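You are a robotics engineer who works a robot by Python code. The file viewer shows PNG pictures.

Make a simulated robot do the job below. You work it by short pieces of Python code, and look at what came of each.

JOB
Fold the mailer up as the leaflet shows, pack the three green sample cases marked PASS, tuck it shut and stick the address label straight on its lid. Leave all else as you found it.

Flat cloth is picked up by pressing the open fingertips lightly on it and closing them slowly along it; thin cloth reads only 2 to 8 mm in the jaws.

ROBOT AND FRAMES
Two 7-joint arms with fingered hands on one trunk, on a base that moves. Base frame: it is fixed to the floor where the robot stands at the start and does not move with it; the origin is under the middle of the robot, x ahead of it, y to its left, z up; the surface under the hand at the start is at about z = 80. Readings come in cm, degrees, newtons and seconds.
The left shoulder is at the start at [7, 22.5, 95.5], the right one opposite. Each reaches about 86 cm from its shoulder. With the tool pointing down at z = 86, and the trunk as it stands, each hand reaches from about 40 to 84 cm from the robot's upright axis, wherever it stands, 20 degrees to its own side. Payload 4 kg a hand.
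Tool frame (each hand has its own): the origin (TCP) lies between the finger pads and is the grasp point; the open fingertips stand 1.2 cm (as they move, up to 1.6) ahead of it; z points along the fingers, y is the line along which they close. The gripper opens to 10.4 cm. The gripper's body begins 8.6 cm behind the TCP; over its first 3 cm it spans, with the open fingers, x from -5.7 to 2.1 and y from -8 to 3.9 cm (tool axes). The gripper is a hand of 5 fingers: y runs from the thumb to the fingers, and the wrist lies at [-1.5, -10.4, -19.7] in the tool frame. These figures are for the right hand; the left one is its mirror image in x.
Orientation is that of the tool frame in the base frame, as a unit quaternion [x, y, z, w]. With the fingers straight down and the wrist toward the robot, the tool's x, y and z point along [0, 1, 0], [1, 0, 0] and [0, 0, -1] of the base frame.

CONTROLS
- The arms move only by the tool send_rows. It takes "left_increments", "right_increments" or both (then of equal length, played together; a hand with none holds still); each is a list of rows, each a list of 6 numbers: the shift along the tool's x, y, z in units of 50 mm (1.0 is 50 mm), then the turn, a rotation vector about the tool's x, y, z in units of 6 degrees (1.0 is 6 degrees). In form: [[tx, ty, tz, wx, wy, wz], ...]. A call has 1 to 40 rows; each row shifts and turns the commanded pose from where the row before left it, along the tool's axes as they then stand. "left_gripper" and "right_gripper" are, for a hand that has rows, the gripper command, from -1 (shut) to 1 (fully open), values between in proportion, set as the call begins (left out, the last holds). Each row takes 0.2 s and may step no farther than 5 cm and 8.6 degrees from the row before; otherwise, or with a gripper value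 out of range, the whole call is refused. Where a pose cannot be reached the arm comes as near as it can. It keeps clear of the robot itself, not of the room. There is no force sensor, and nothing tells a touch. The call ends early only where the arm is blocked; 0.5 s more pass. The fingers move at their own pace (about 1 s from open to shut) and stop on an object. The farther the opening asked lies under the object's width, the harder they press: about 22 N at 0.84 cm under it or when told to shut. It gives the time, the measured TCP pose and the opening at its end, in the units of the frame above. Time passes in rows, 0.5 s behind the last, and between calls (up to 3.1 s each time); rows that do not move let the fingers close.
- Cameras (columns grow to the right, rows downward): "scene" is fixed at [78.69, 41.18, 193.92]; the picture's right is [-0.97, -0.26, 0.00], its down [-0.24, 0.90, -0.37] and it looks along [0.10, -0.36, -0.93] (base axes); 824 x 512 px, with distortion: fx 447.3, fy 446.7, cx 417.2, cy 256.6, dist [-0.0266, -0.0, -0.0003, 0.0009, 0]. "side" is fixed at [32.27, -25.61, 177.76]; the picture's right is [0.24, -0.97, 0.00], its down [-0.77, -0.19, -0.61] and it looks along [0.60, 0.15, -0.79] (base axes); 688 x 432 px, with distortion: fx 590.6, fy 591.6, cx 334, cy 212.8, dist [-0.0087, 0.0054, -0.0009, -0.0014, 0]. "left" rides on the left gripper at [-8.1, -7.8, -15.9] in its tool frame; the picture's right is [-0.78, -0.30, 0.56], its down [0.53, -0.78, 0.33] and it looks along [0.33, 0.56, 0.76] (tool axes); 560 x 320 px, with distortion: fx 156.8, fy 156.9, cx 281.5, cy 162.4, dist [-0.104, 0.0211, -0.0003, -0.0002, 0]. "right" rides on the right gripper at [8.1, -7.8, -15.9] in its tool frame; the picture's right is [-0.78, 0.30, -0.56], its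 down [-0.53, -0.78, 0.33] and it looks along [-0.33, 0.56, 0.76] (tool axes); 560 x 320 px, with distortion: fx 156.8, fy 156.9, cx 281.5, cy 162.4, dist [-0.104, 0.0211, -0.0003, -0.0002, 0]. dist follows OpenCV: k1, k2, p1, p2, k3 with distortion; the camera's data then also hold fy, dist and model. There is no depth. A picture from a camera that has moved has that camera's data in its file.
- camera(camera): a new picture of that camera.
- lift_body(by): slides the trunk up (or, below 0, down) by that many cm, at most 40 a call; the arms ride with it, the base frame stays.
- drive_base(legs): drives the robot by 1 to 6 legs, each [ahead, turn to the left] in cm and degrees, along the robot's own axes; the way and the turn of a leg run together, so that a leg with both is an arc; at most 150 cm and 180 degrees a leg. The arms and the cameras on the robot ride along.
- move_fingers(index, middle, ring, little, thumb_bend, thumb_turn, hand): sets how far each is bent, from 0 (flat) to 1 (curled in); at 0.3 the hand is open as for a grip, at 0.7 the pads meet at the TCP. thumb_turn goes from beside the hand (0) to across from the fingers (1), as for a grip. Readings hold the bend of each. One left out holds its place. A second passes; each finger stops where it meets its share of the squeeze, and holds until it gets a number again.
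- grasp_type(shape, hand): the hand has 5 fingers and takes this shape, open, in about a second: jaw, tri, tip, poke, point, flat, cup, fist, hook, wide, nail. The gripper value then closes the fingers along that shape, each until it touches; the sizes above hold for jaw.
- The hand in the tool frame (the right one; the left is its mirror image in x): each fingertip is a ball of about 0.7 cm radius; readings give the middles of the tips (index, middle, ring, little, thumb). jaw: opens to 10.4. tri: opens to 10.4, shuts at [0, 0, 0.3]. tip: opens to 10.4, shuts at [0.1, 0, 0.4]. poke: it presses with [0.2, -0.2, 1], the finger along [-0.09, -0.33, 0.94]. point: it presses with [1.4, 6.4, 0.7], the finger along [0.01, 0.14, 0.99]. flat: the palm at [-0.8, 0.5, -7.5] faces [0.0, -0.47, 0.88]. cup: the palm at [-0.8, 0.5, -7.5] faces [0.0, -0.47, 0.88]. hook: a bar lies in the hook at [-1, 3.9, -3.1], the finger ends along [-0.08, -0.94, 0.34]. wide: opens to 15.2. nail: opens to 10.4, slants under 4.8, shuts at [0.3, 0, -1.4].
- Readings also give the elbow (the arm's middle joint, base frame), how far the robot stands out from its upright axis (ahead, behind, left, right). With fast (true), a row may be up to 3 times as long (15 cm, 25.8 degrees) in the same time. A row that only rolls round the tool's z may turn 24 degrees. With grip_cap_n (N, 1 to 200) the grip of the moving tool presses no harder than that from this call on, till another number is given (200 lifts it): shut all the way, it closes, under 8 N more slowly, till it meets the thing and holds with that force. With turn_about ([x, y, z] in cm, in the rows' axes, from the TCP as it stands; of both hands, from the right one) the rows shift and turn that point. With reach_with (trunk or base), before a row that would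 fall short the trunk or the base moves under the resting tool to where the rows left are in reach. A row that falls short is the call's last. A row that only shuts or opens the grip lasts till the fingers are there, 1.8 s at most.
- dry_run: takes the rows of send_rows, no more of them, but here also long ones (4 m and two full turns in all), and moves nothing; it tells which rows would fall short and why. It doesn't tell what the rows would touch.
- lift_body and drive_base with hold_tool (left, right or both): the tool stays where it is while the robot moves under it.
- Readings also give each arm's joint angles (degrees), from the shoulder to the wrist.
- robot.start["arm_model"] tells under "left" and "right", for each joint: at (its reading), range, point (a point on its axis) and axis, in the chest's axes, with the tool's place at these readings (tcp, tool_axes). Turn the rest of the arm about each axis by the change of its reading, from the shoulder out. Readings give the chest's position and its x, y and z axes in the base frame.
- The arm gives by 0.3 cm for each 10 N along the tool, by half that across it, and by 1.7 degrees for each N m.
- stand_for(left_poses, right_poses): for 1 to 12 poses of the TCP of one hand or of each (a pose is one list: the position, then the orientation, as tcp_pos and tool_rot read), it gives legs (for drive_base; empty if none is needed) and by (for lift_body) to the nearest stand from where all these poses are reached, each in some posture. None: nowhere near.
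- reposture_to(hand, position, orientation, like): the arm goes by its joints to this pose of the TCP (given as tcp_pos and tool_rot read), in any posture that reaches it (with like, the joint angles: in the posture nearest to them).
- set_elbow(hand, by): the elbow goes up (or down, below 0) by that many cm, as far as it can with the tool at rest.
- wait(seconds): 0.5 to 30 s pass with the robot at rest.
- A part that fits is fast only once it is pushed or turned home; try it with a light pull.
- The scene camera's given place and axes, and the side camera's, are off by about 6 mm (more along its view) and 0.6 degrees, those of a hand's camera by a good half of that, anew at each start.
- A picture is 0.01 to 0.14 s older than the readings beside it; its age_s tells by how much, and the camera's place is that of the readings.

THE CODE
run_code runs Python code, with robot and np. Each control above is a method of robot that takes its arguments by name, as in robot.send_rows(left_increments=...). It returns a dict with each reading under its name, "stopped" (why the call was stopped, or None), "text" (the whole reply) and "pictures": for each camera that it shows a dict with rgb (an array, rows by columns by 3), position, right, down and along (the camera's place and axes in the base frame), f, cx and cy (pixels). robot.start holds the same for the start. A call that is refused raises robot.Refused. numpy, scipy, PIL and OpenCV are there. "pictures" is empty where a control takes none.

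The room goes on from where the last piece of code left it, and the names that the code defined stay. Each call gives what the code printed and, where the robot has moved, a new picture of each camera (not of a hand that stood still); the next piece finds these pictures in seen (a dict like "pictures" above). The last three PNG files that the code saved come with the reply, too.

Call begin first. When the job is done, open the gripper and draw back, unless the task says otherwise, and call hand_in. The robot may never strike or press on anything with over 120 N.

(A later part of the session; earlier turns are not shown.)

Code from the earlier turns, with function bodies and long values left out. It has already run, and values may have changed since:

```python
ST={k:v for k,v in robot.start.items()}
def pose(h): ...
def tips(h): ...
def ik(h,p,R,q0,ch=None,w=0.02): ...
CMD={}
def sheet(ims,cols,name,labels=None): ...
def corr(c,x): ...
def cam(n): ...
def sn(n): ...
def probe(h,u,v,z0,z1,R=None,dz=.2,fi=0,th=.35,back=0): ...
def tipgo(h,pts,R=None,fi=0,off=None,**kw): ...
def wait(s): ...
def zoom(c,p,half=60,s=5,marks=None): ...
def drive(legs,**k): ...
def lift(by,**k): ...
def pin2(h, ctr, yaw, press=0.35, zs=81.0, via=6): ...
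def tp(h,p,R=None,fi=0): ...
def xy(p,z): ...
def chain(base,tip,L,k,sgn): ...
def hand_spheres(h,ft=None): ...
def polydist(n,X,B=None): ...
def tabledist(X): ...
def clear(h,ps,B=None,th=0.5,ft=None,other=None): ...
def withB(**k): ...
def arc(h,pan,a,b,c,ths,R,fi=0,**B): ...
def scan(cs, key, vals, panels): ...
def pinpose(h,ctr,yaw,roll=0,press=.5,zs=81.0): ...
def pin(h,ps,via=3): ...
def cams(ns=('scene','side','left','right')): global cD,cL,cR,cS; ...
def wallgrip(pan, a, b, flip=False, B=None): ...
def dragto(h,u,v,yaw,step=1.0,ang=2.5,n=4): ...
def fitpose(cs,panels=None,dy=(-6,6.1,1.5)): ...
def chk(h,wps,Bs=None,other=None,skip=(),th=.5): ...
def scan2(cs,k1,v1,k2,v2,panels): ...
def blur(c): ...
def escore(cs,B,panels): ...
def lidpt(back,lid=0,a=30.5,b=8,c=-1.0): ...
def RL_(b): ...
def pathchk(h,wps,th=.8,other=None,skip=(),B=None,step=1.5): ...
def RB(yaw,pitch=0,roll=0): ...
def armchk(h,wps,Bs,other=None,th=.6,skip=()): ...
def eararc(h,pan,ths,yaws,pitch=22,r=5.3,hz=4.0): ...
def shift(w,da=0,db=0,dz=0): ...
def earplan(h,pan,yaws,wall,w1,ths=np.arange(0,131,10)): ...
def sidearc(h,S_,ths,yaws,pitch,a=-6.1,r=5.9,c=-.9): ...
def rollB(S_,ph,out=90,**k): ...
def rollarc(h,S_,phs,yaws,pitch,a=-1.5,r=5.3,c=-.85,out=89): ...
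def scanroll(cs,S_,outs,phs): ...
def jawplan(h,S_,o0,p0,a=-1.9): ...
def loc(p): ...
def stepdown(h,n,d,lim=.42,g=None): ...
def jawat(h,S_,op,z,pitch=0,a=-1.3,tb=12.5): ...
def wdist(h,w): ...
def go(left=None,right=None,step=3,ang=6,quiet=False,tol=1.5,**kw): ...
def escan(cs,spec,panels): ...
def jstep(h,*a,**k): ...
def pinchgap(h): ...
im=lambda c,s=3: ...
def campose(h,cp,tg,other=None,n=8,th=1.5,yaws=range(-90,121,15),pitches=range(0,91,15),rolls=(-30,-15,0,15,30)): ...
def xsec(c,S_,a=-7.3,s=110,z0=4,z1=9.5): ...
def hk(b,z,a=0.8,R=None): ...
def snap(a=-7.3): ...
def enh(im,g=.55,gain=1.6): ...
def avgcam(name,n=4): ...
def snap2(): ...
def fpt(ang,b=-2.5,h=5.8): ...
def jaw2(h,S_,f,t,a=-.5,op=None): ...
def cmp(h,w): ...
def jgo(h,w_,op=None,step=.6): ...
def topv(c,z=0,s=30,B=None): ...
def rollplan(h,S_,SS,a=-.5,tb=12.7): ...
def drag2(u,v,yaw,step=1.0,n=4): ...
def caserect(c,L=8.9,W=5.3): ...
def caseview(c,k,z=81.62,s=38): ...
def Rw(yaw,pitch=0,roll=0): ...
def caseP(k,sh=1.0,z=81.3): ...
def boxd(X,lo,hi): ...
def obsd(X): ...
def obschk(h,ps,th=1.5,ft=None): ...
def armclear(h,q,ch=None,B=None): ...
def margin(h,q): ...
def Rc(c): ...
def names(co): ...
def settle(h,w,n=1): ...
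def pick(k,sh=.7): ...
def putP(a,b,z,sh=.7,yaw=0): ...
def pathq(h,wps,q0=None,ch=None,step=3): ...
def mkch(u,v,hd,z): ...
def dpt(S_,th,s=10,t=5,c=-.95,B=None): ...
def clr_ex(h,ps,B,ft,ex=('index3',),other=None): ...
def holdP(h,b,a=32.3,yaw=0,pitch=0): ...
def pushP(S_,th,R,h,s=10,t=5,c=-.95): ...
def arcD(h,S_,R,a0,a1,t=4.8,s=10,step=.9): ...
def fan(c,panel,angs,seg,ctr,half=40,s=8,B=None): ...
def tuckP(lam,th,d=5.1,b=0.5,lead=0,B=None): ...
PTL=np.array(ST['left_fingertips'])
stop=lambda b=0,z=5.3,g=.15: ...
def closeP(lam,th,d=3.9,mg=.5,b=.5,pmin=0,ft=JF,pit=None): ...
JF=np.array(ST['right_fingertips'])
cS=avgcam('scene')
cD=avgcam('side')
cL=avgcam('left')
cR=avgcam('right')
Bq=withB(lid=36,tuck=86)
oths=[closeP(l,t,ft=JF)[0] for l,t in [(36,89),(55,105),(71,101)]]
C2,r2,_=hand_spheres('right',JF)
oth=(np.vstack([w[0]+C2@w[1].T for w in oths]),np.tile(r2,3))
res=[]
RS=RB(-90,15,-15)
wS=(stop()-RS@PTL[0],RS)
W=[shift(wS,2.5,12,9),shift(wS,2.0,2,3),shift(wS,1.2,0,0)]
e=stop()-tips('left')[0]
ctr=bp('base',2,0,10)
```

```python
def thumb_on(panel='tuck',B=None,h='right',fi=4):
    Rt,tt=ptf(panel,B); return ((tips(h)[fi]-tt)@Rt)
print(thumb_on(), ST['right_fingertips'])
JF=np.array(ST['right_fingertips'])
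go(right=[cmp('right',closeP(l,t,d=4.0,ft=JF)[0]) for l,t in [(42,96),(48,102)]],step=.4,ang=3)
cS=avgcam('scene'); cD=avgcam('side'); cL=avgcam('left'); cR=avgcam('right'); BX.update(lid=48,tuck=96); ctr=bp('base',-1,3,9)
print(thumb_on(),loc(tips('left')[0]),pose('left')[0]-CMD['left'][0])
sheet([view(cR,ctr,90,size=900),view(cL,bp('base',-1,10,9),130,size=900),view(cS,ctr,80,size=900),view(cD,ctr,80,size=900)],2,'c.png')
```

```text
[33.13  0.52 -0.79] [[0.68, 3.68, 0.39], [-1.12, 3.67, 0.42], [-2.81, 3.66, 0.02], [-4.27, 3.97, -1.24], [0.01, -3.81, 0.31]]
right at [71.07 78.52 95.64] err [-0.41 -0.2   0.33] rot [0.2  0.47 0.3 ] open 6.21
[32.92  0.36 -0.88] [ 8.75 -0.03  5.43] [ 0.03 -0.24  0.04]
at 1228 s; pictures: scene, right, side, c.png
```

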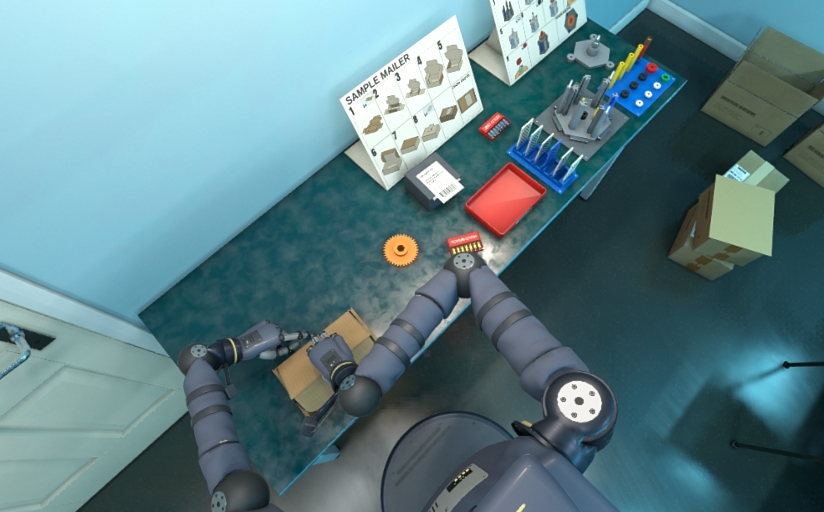

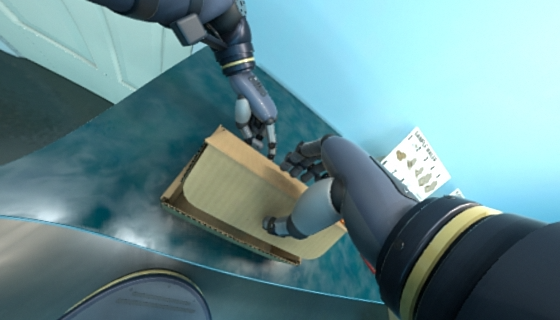

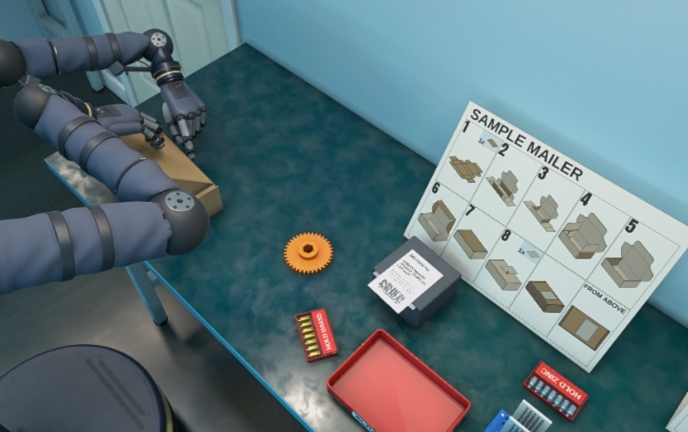

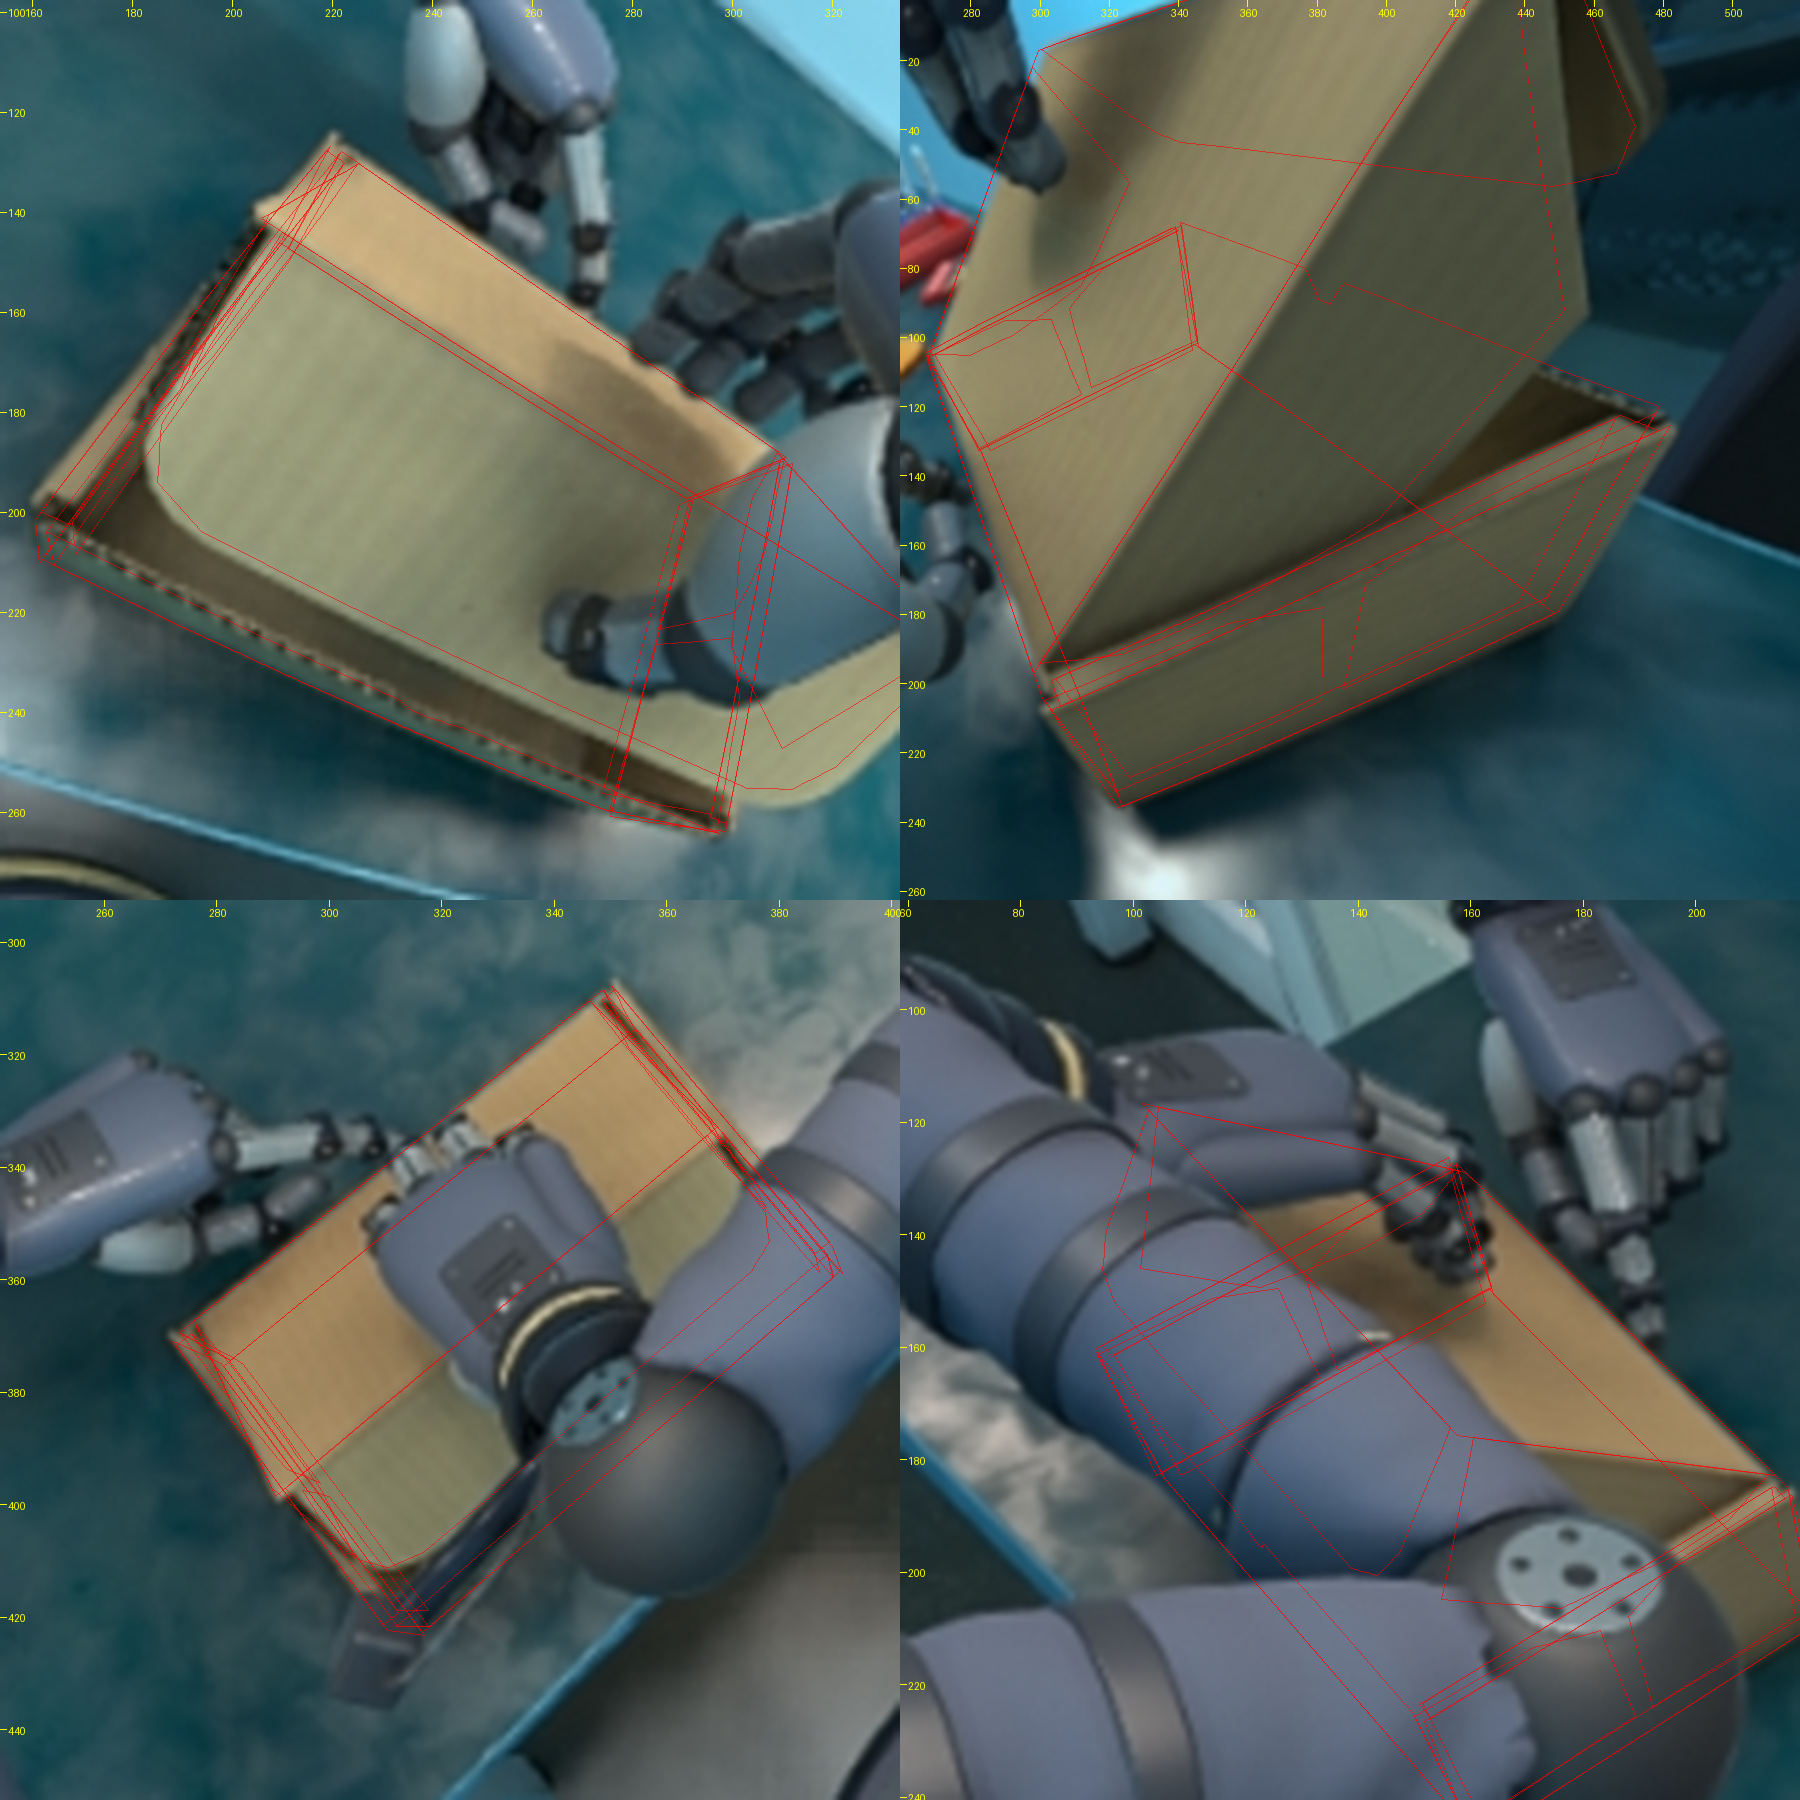

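```python
JF=np.array(ST['right_fingertips'])
go(right=[cmp('right',closeP(l,t,d=4.0,ft=JF,mg=.6)[0]) for l,t in [(52,108),(56,111)]],step=.3,ang=3)
cS=avgcam('scene'); cD=avgcam('side'); cL=avgcam('left'); cR=avgcam('right'); BX.update(lid=56,tuck=103); ctr=bp('base',-3,3,9)
print(thumb_on(),thumb_on('lid',fi=1),loc(tips('left')[0]),pose('left')[0]-CMD['left'][0])
sheet([view(cR,ctr,90,size=900),view(cL,bp('base',-3,10,9),100,size=900),view(cS,ctr,80,size=900),view(cD,ctr,80,size=900)],2,'c.png')
```

```text
right at [70.68 78.73 93.93] err [-0.34 -0.02  0.31] rot [0.25 0.72 0.03] open 6.0
[32.8   0.57 -0.58] [23.84 -0.57 -1.77] [ 8.76 -0.05  5.43] [ 0.04 -0.26  0.04]
at 1230 s; pictures: scene, right, side, c.png
```

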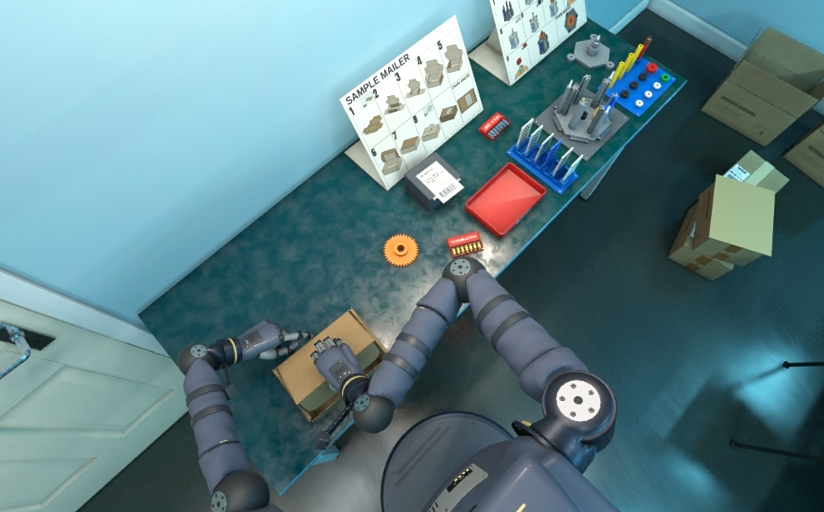

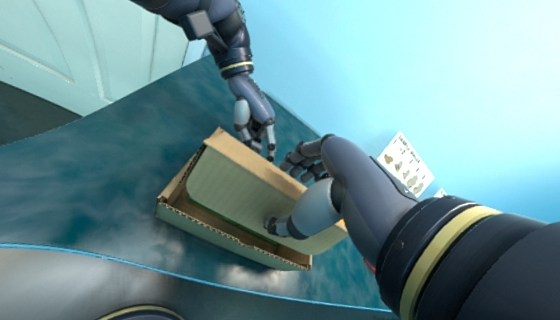

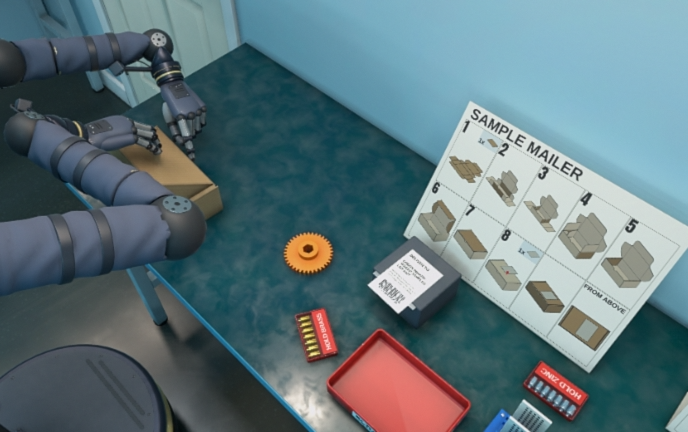

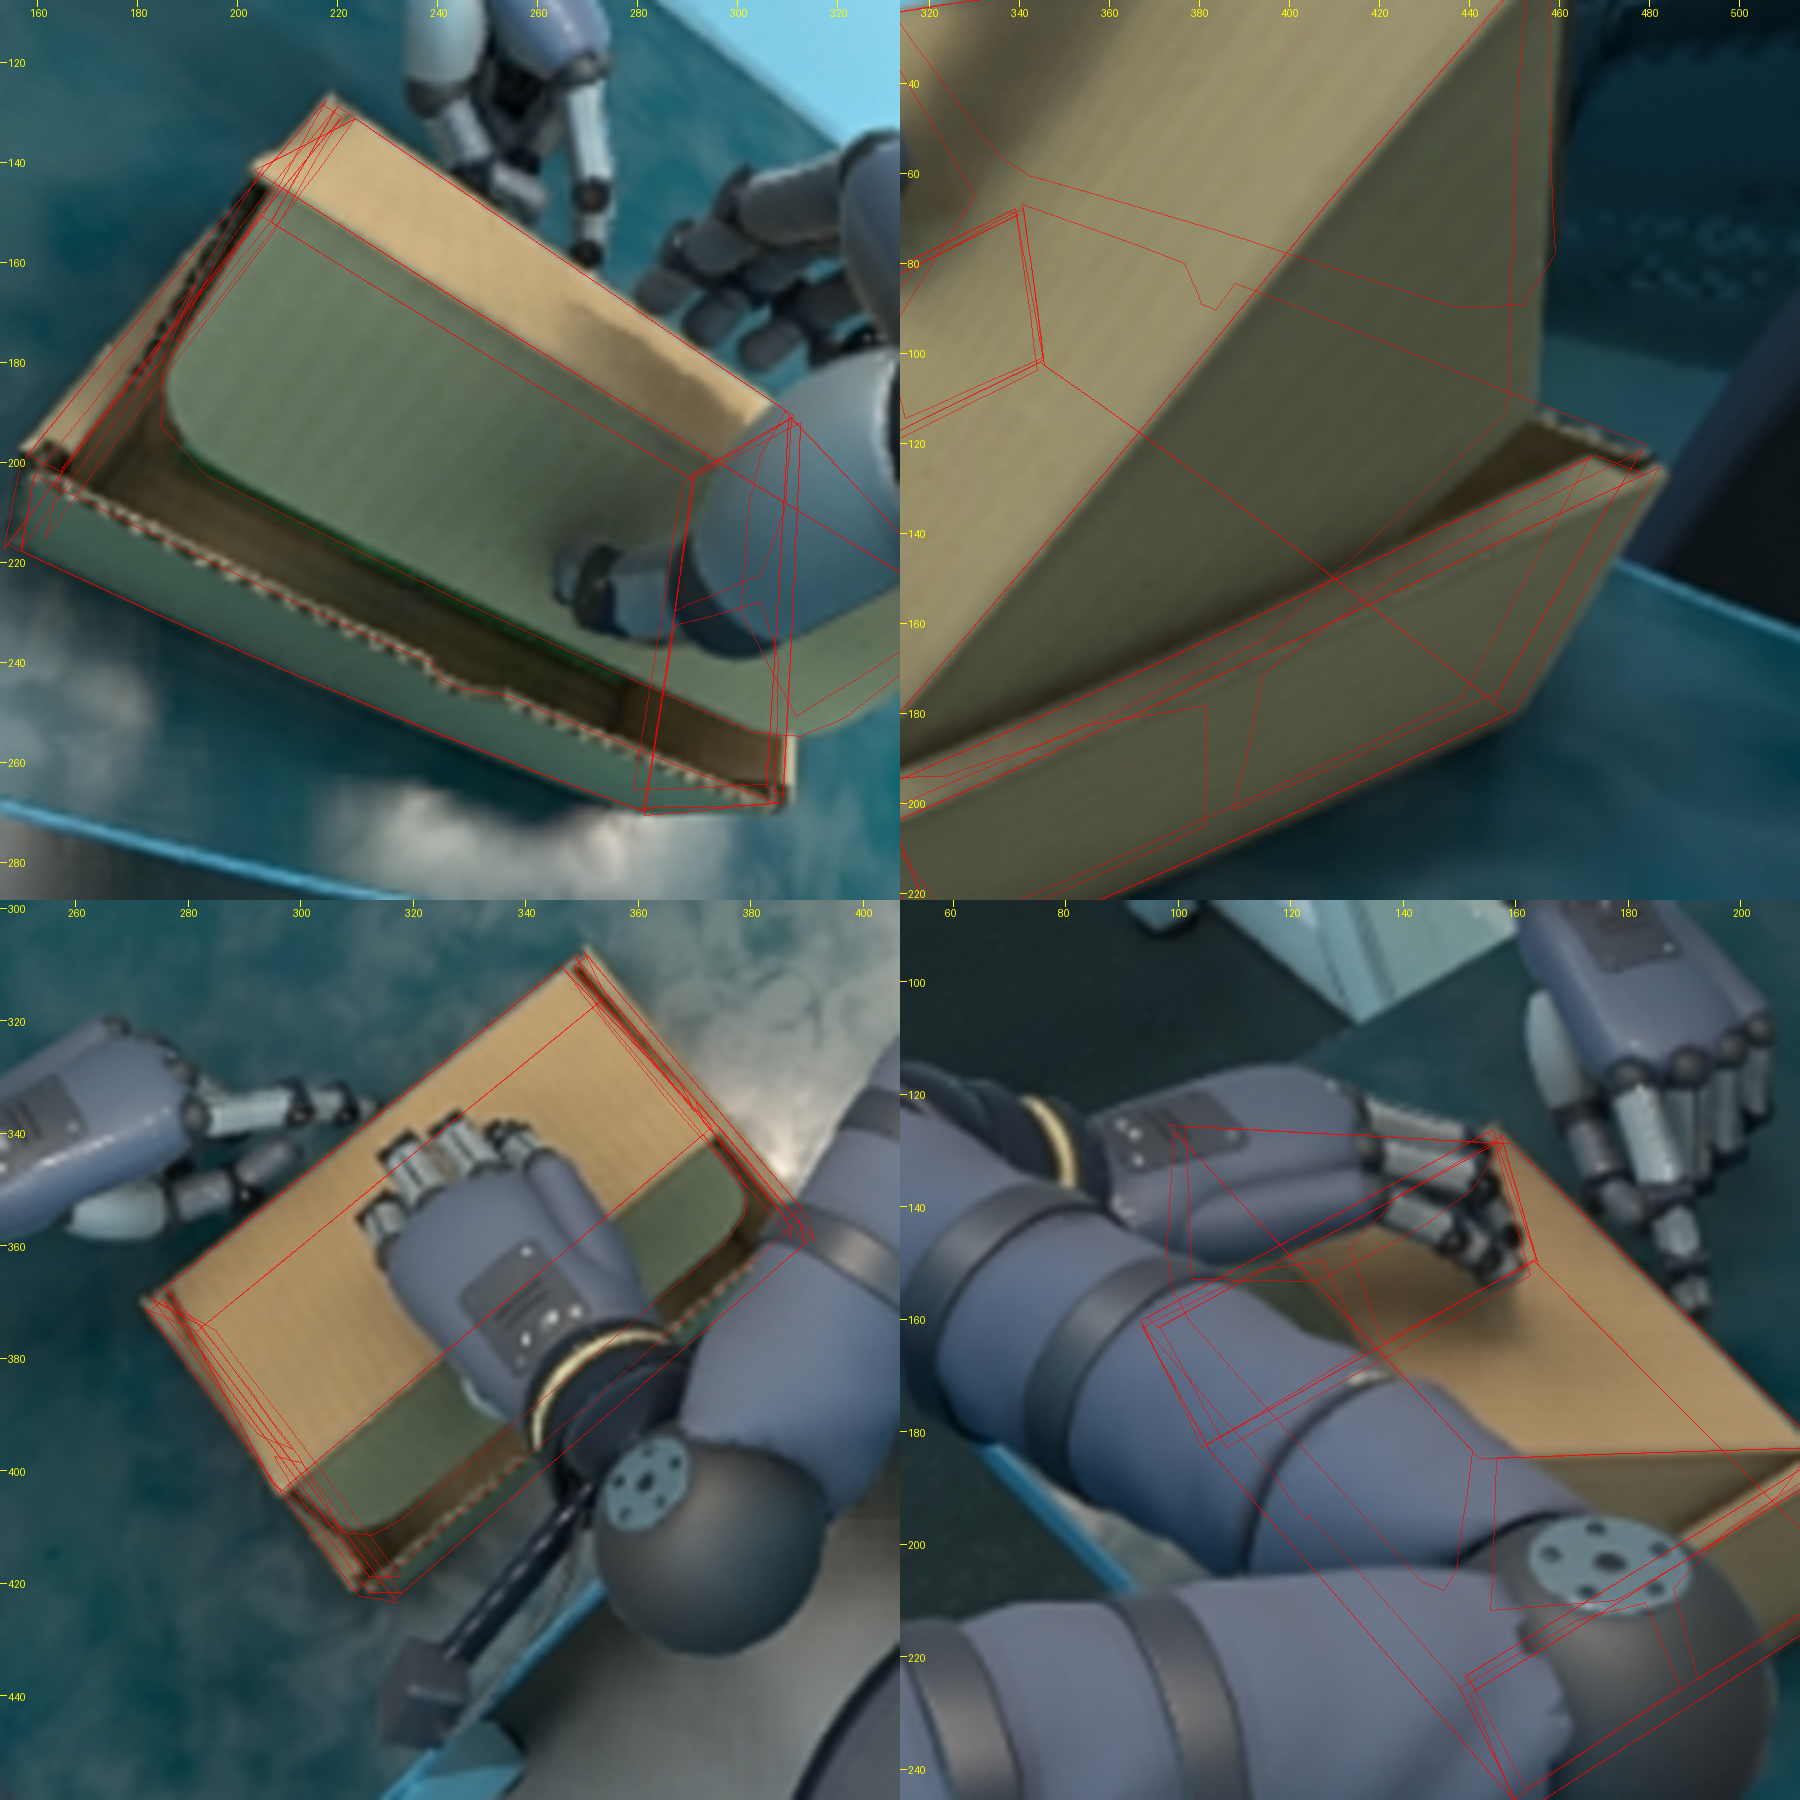

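```python
go(right=[cmp('right',closeP(l,t,d=3.9,ft=JF,mg=.4)[0]) for l,t in [(63,110),(70,107)]],step=.35,ang=3)
CS=cams(); BX.update(lid=70,tuck=101); ctr=bp('base',-3,3,9)
print(thumb_on(),thumb_on('lid',fi=1),loc(tips('right')[4]),pose('left')[0]-CMD['left'][0])
sheet([view(cR,ctr,90,size=900),view(cL,bp('base',-3,10,9),100,size=900),view(cS,ctr,80,size=900),view(cD,ctr,80,size=900)],2,'c.png')
```

```text
right at [69.32 78.77 91.3 ] err [-0.36 -0.06  0.28] rot [-0.02  0.52  0.3 ] open 5.99
[32.69  0.51 -0.67] [23.82 -0.59 -1.61] [-7.1   0.51  9.16] [ 0.05 -0.25  0.03]
at 1233 s; pictures: scene, right, side, c.png
```

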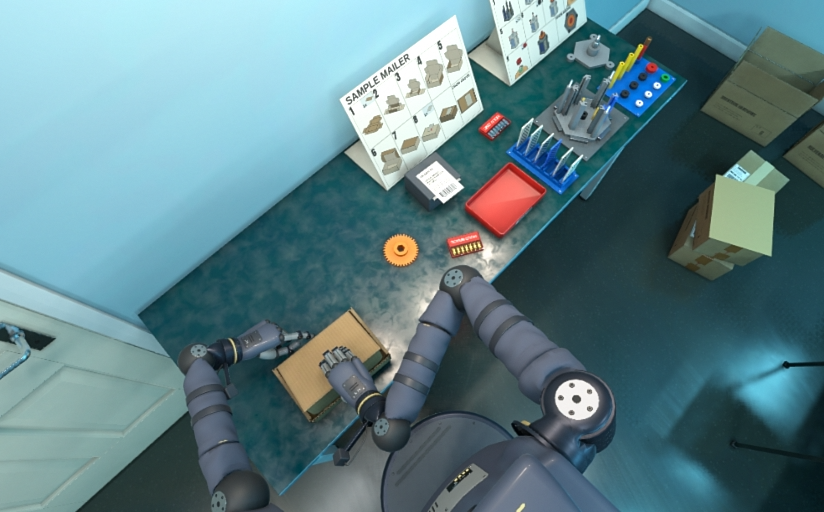

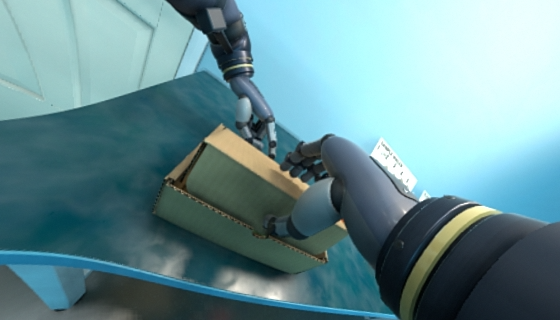

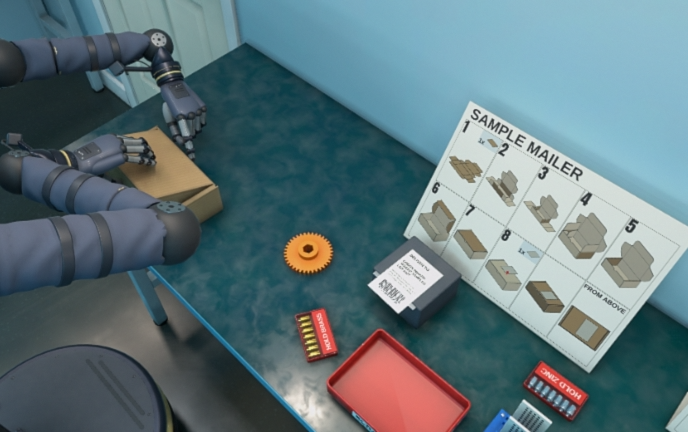

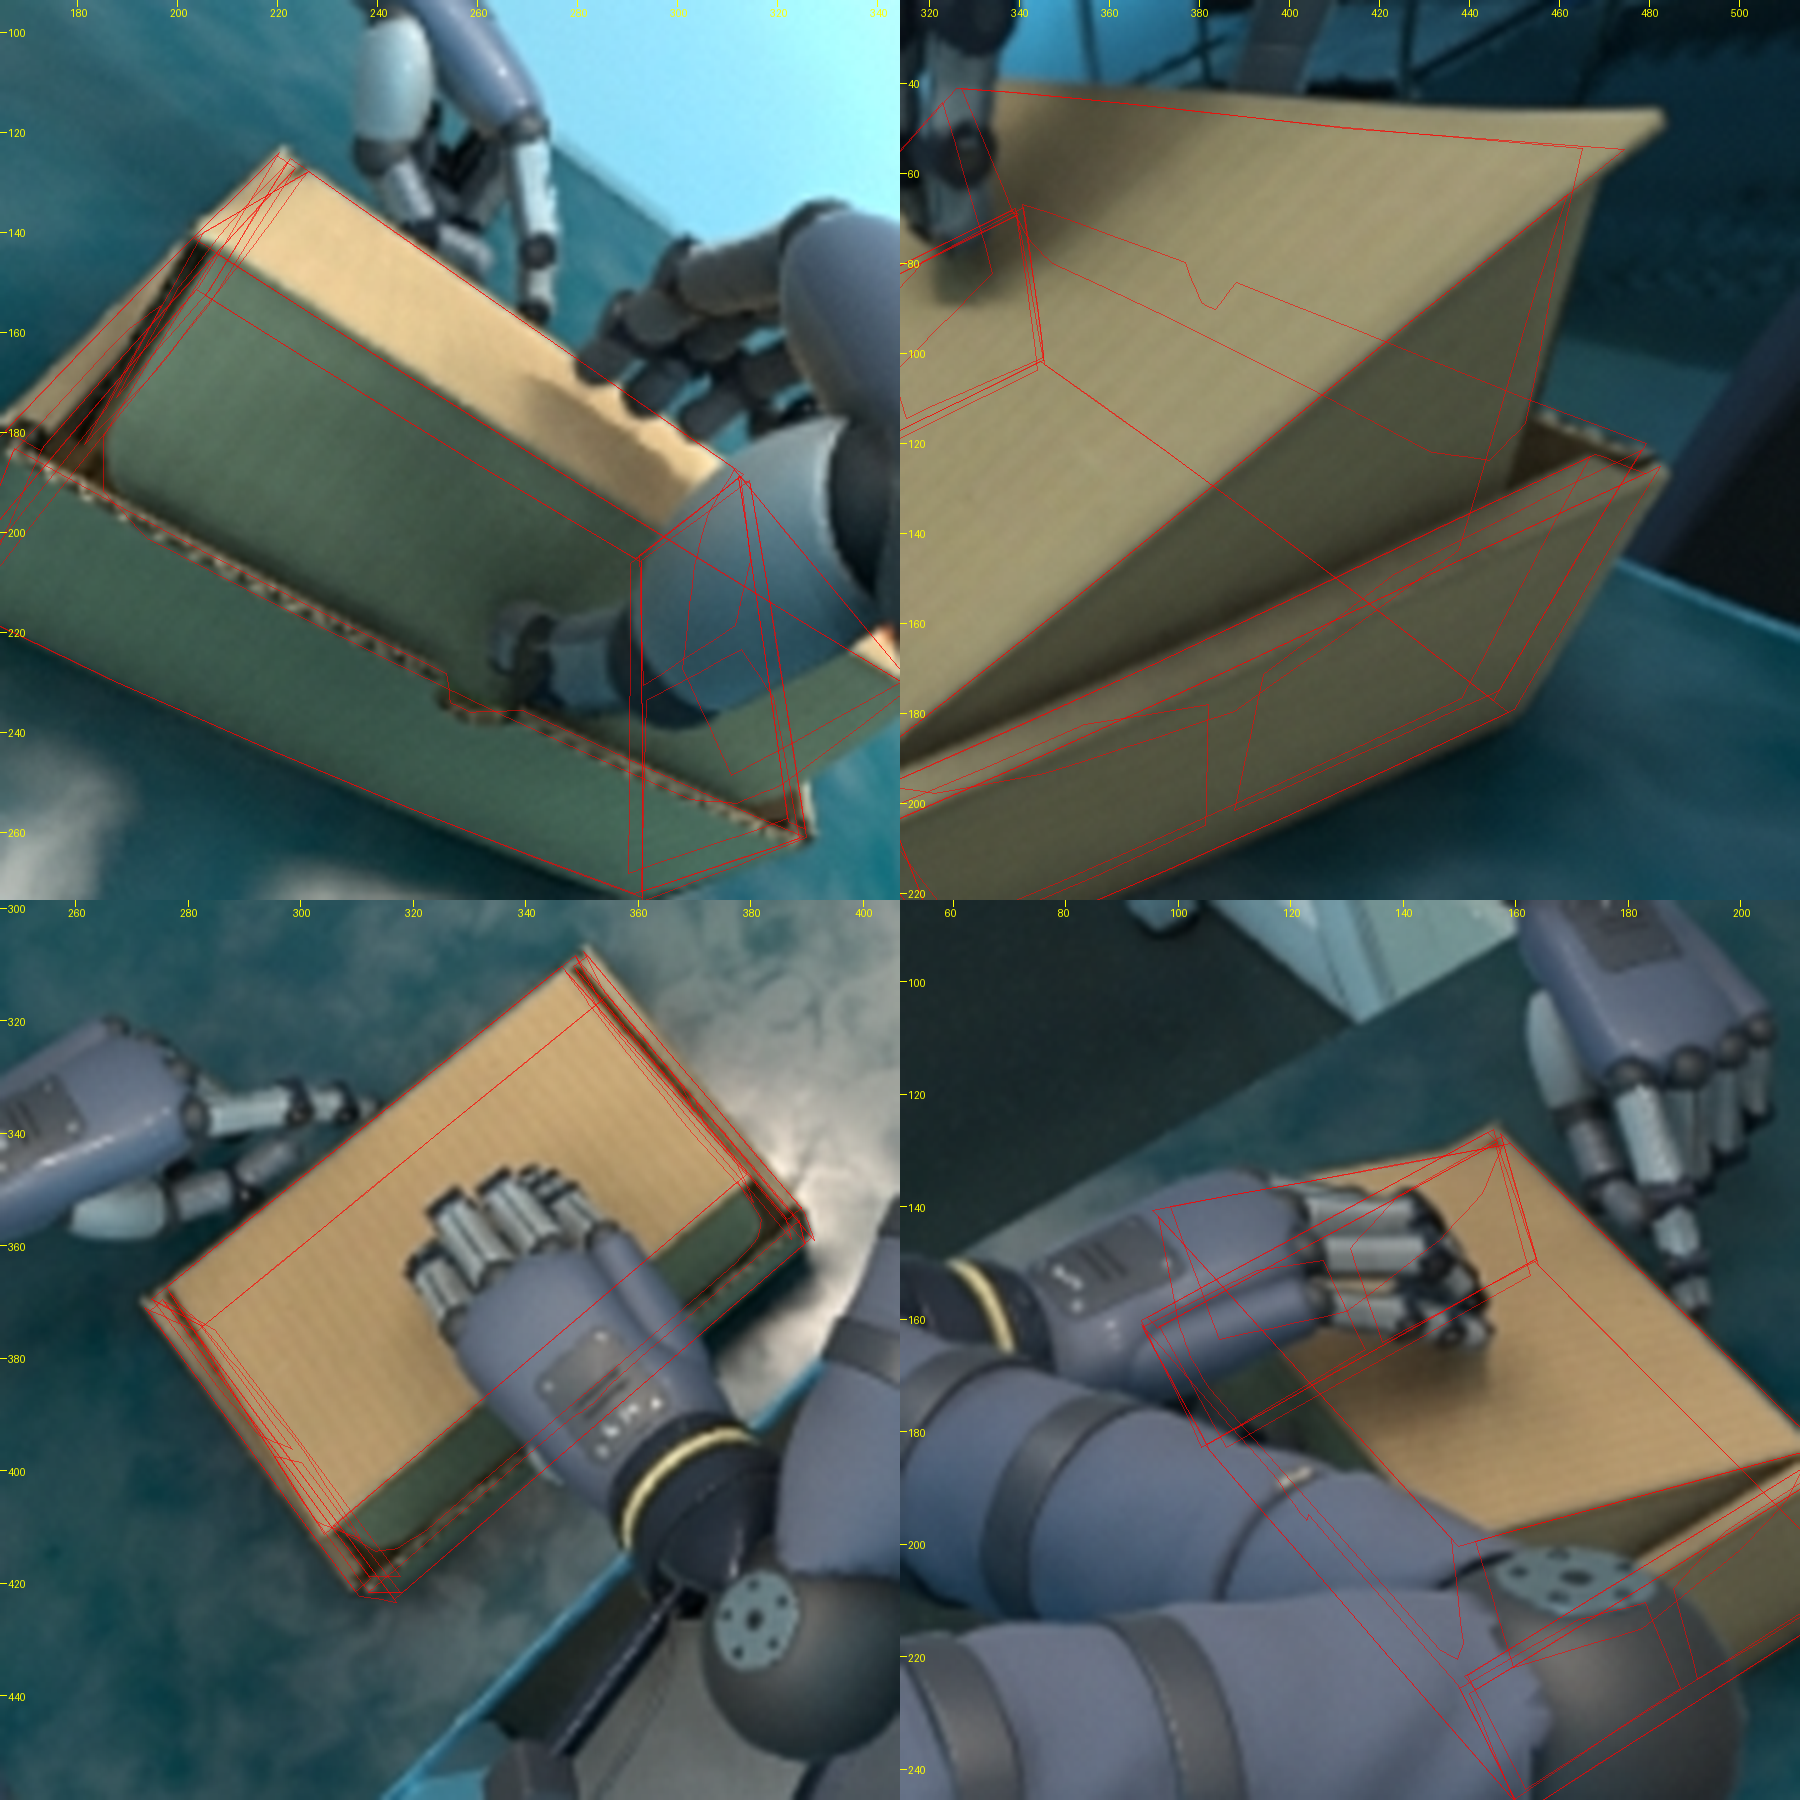

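```python
def lidF(lam,pit,a=23.9,b=-.6,c=-.95):
    R=RB(0,pit); return (bp('lid',a,b,c,withB(lid=lam))-R@JF[1],R)
LP=[(70,21),(71.5,16),(74,9),(79,2),(84,-3)]
for l,p_ in LP+[(92,-8)]:
    w=lidF(l,p_); print(l,loc(w[0]+w[1]@JF[4]),clear('right',w,withB(lid=l,tuck=90+(92-l)*.3),th=1,other=pose('left')))
go(right=[cmp('right',lidF(l,p_)) for l,p_ in LP],step=.35,ang=2.5)
CS=cams(); BX.update(lid=83.5,tuck=91); ctr=bp('base',-3,3,8)
print(thumb_on('lid',fi=1),loc(tips('right')[4]),pose('left')[0]-CMD['left'][0])
sheet([view(cR,ctr,90,size=900),view(cL,bp('base',-3,10,8),100,size=900),view(cS,ctr,80,size=900),view(cD,ctr,80,size=900)],2,'c.png')
```

```text
70 [-7.64  0.53  8.98] {('thumb3', 'front'): 0.9, ('middle3', 'lid'): 0.2, ('ring3', 'lid'): 0.4, ('index3', 'lid'): 0.2, ('thumb3', 'tuck'): -0.0}
71.5 [-7.95  0.53  9.39] {('middle3', 'lid'): 0.1, ('ring3', 'lid'): 0.5, ('index3', 'lid'): 0.2, ('thumb3', 'tuck'): 0.4}
74 [-8.31  0.53  9.91] {('middle3', 'lid'): 0.2, ('ring3', 'lid'): 0.5, ('index3', 'lid'): 0.2, ('thumb3', 'tuck'): 0.9}
79 [-8.68  0.53 10.06] {('middle3', 'lid'): 0.2, ('ring3', 'lid'): 0.5, ('index3', 'lid'): 0.2}
84 [-8.89  0.53  9.93] {('middle3', 'lid'): 0.2, ('ring3', 'lid'): 0.5, ('index3', 'lid'): 0.2}
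92 [-9.04  0.53  9.3 ] {('middle3', 'lid'): 0.2, ('ring3', 'lid'): 0.5, ('index3', 'lid'): 0.2}
right at [68.1  78.72 90.6 ] err [-0.22 -0.24  0.23] rot [-0.    0.13  0.24] open 5.95
[23.94 -0.7  -1.15] [-8.85  0.35 10.21] [ 0.11 -0.38 -0.02]
at 1236 s; pictures: scene, right, side, c.png
```

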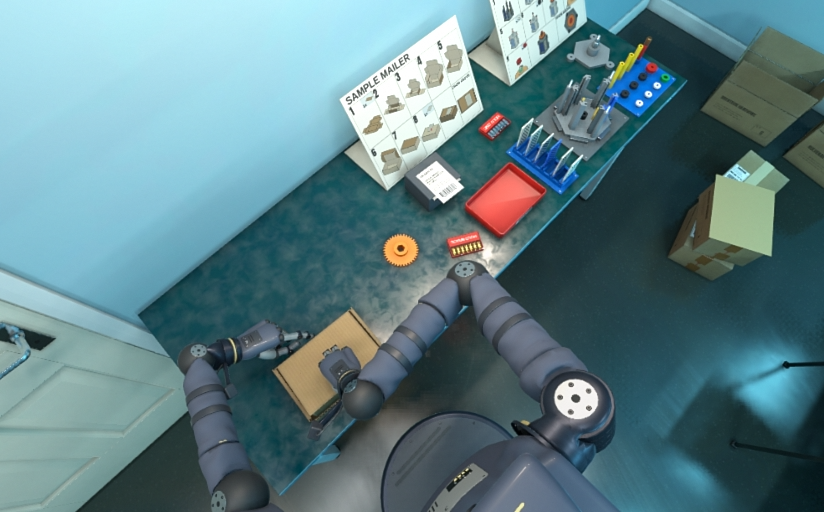

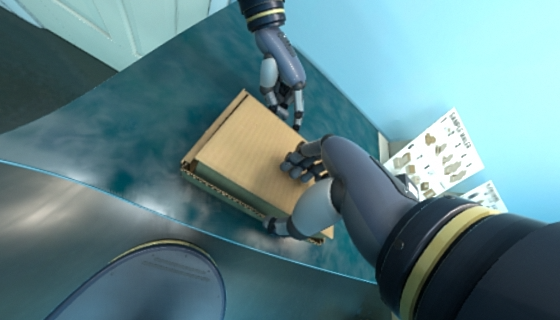

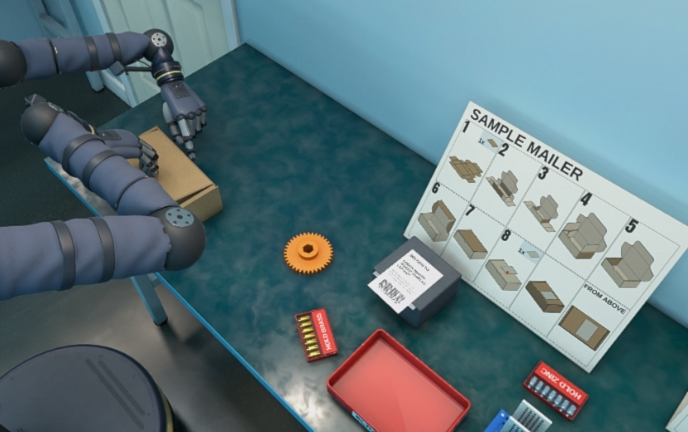

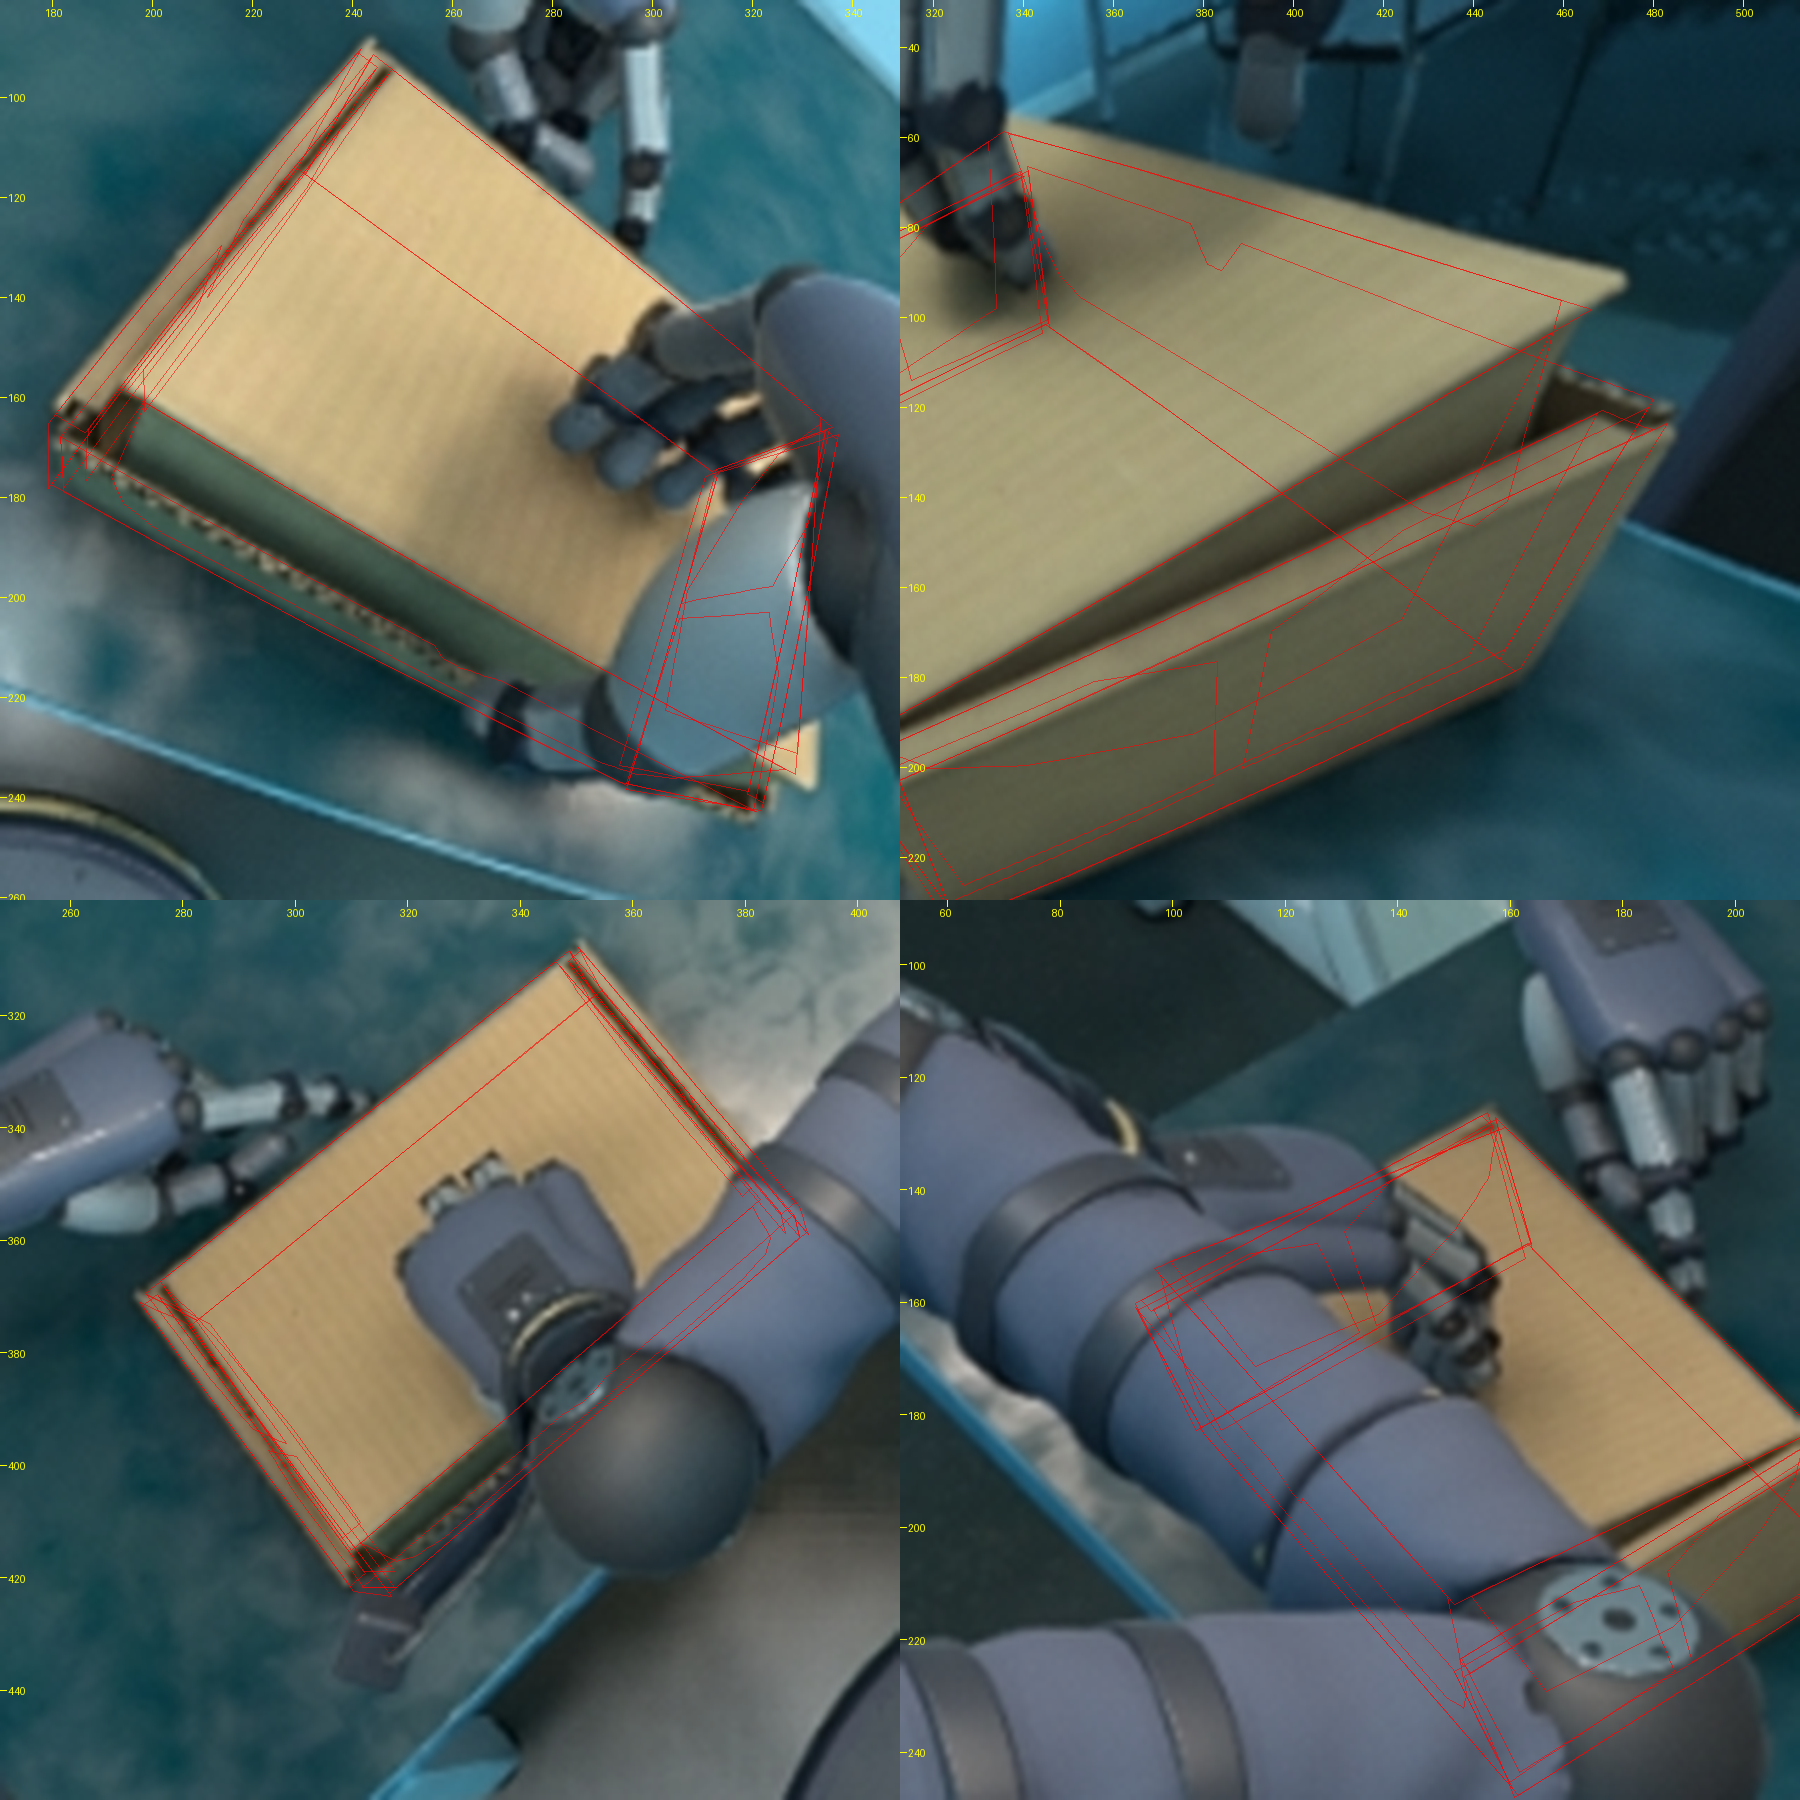

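```python
for l in (88,91,93,94.5,96):
    go(right=[cmp('right',lidF(l,-6))],step=.3,ang=2.5,quiet=True)
    e=pose('right')[0]-CMD['right'][0]; print(l,e,loc(tips('right')[1]),ST['right_fingertips'][1])
    if e[2]>.5: break
CS=cams(); BX.update(lid=92,tuck=88); ctr=bp('base',-3,3,8)
sheet([view(cR,ctr,90,size=900,over=False),view(cL,bp('base',-3,10,8),100,size=900),view(cS,ctr,80,size=900,over=False),view(cD,ctr,80,size=900,over=False)],2,'c.png')
```

```text
88 [-0.21 -0.11  0.18] [-1.55 -0.58  9.03] [-1.09, 3.63, 0.39]
91 [-0.18 -0.13  0.33] [-1.56 -0.61  8.77] [-1.12, 3.65, 0.32]
93 [-0.13 -0.11  0.65] [-1.49 -0.61  8.66] [-1.13, 3.71, 0.44]
at 1238 s; pictures: scene, right, side, c.png
```

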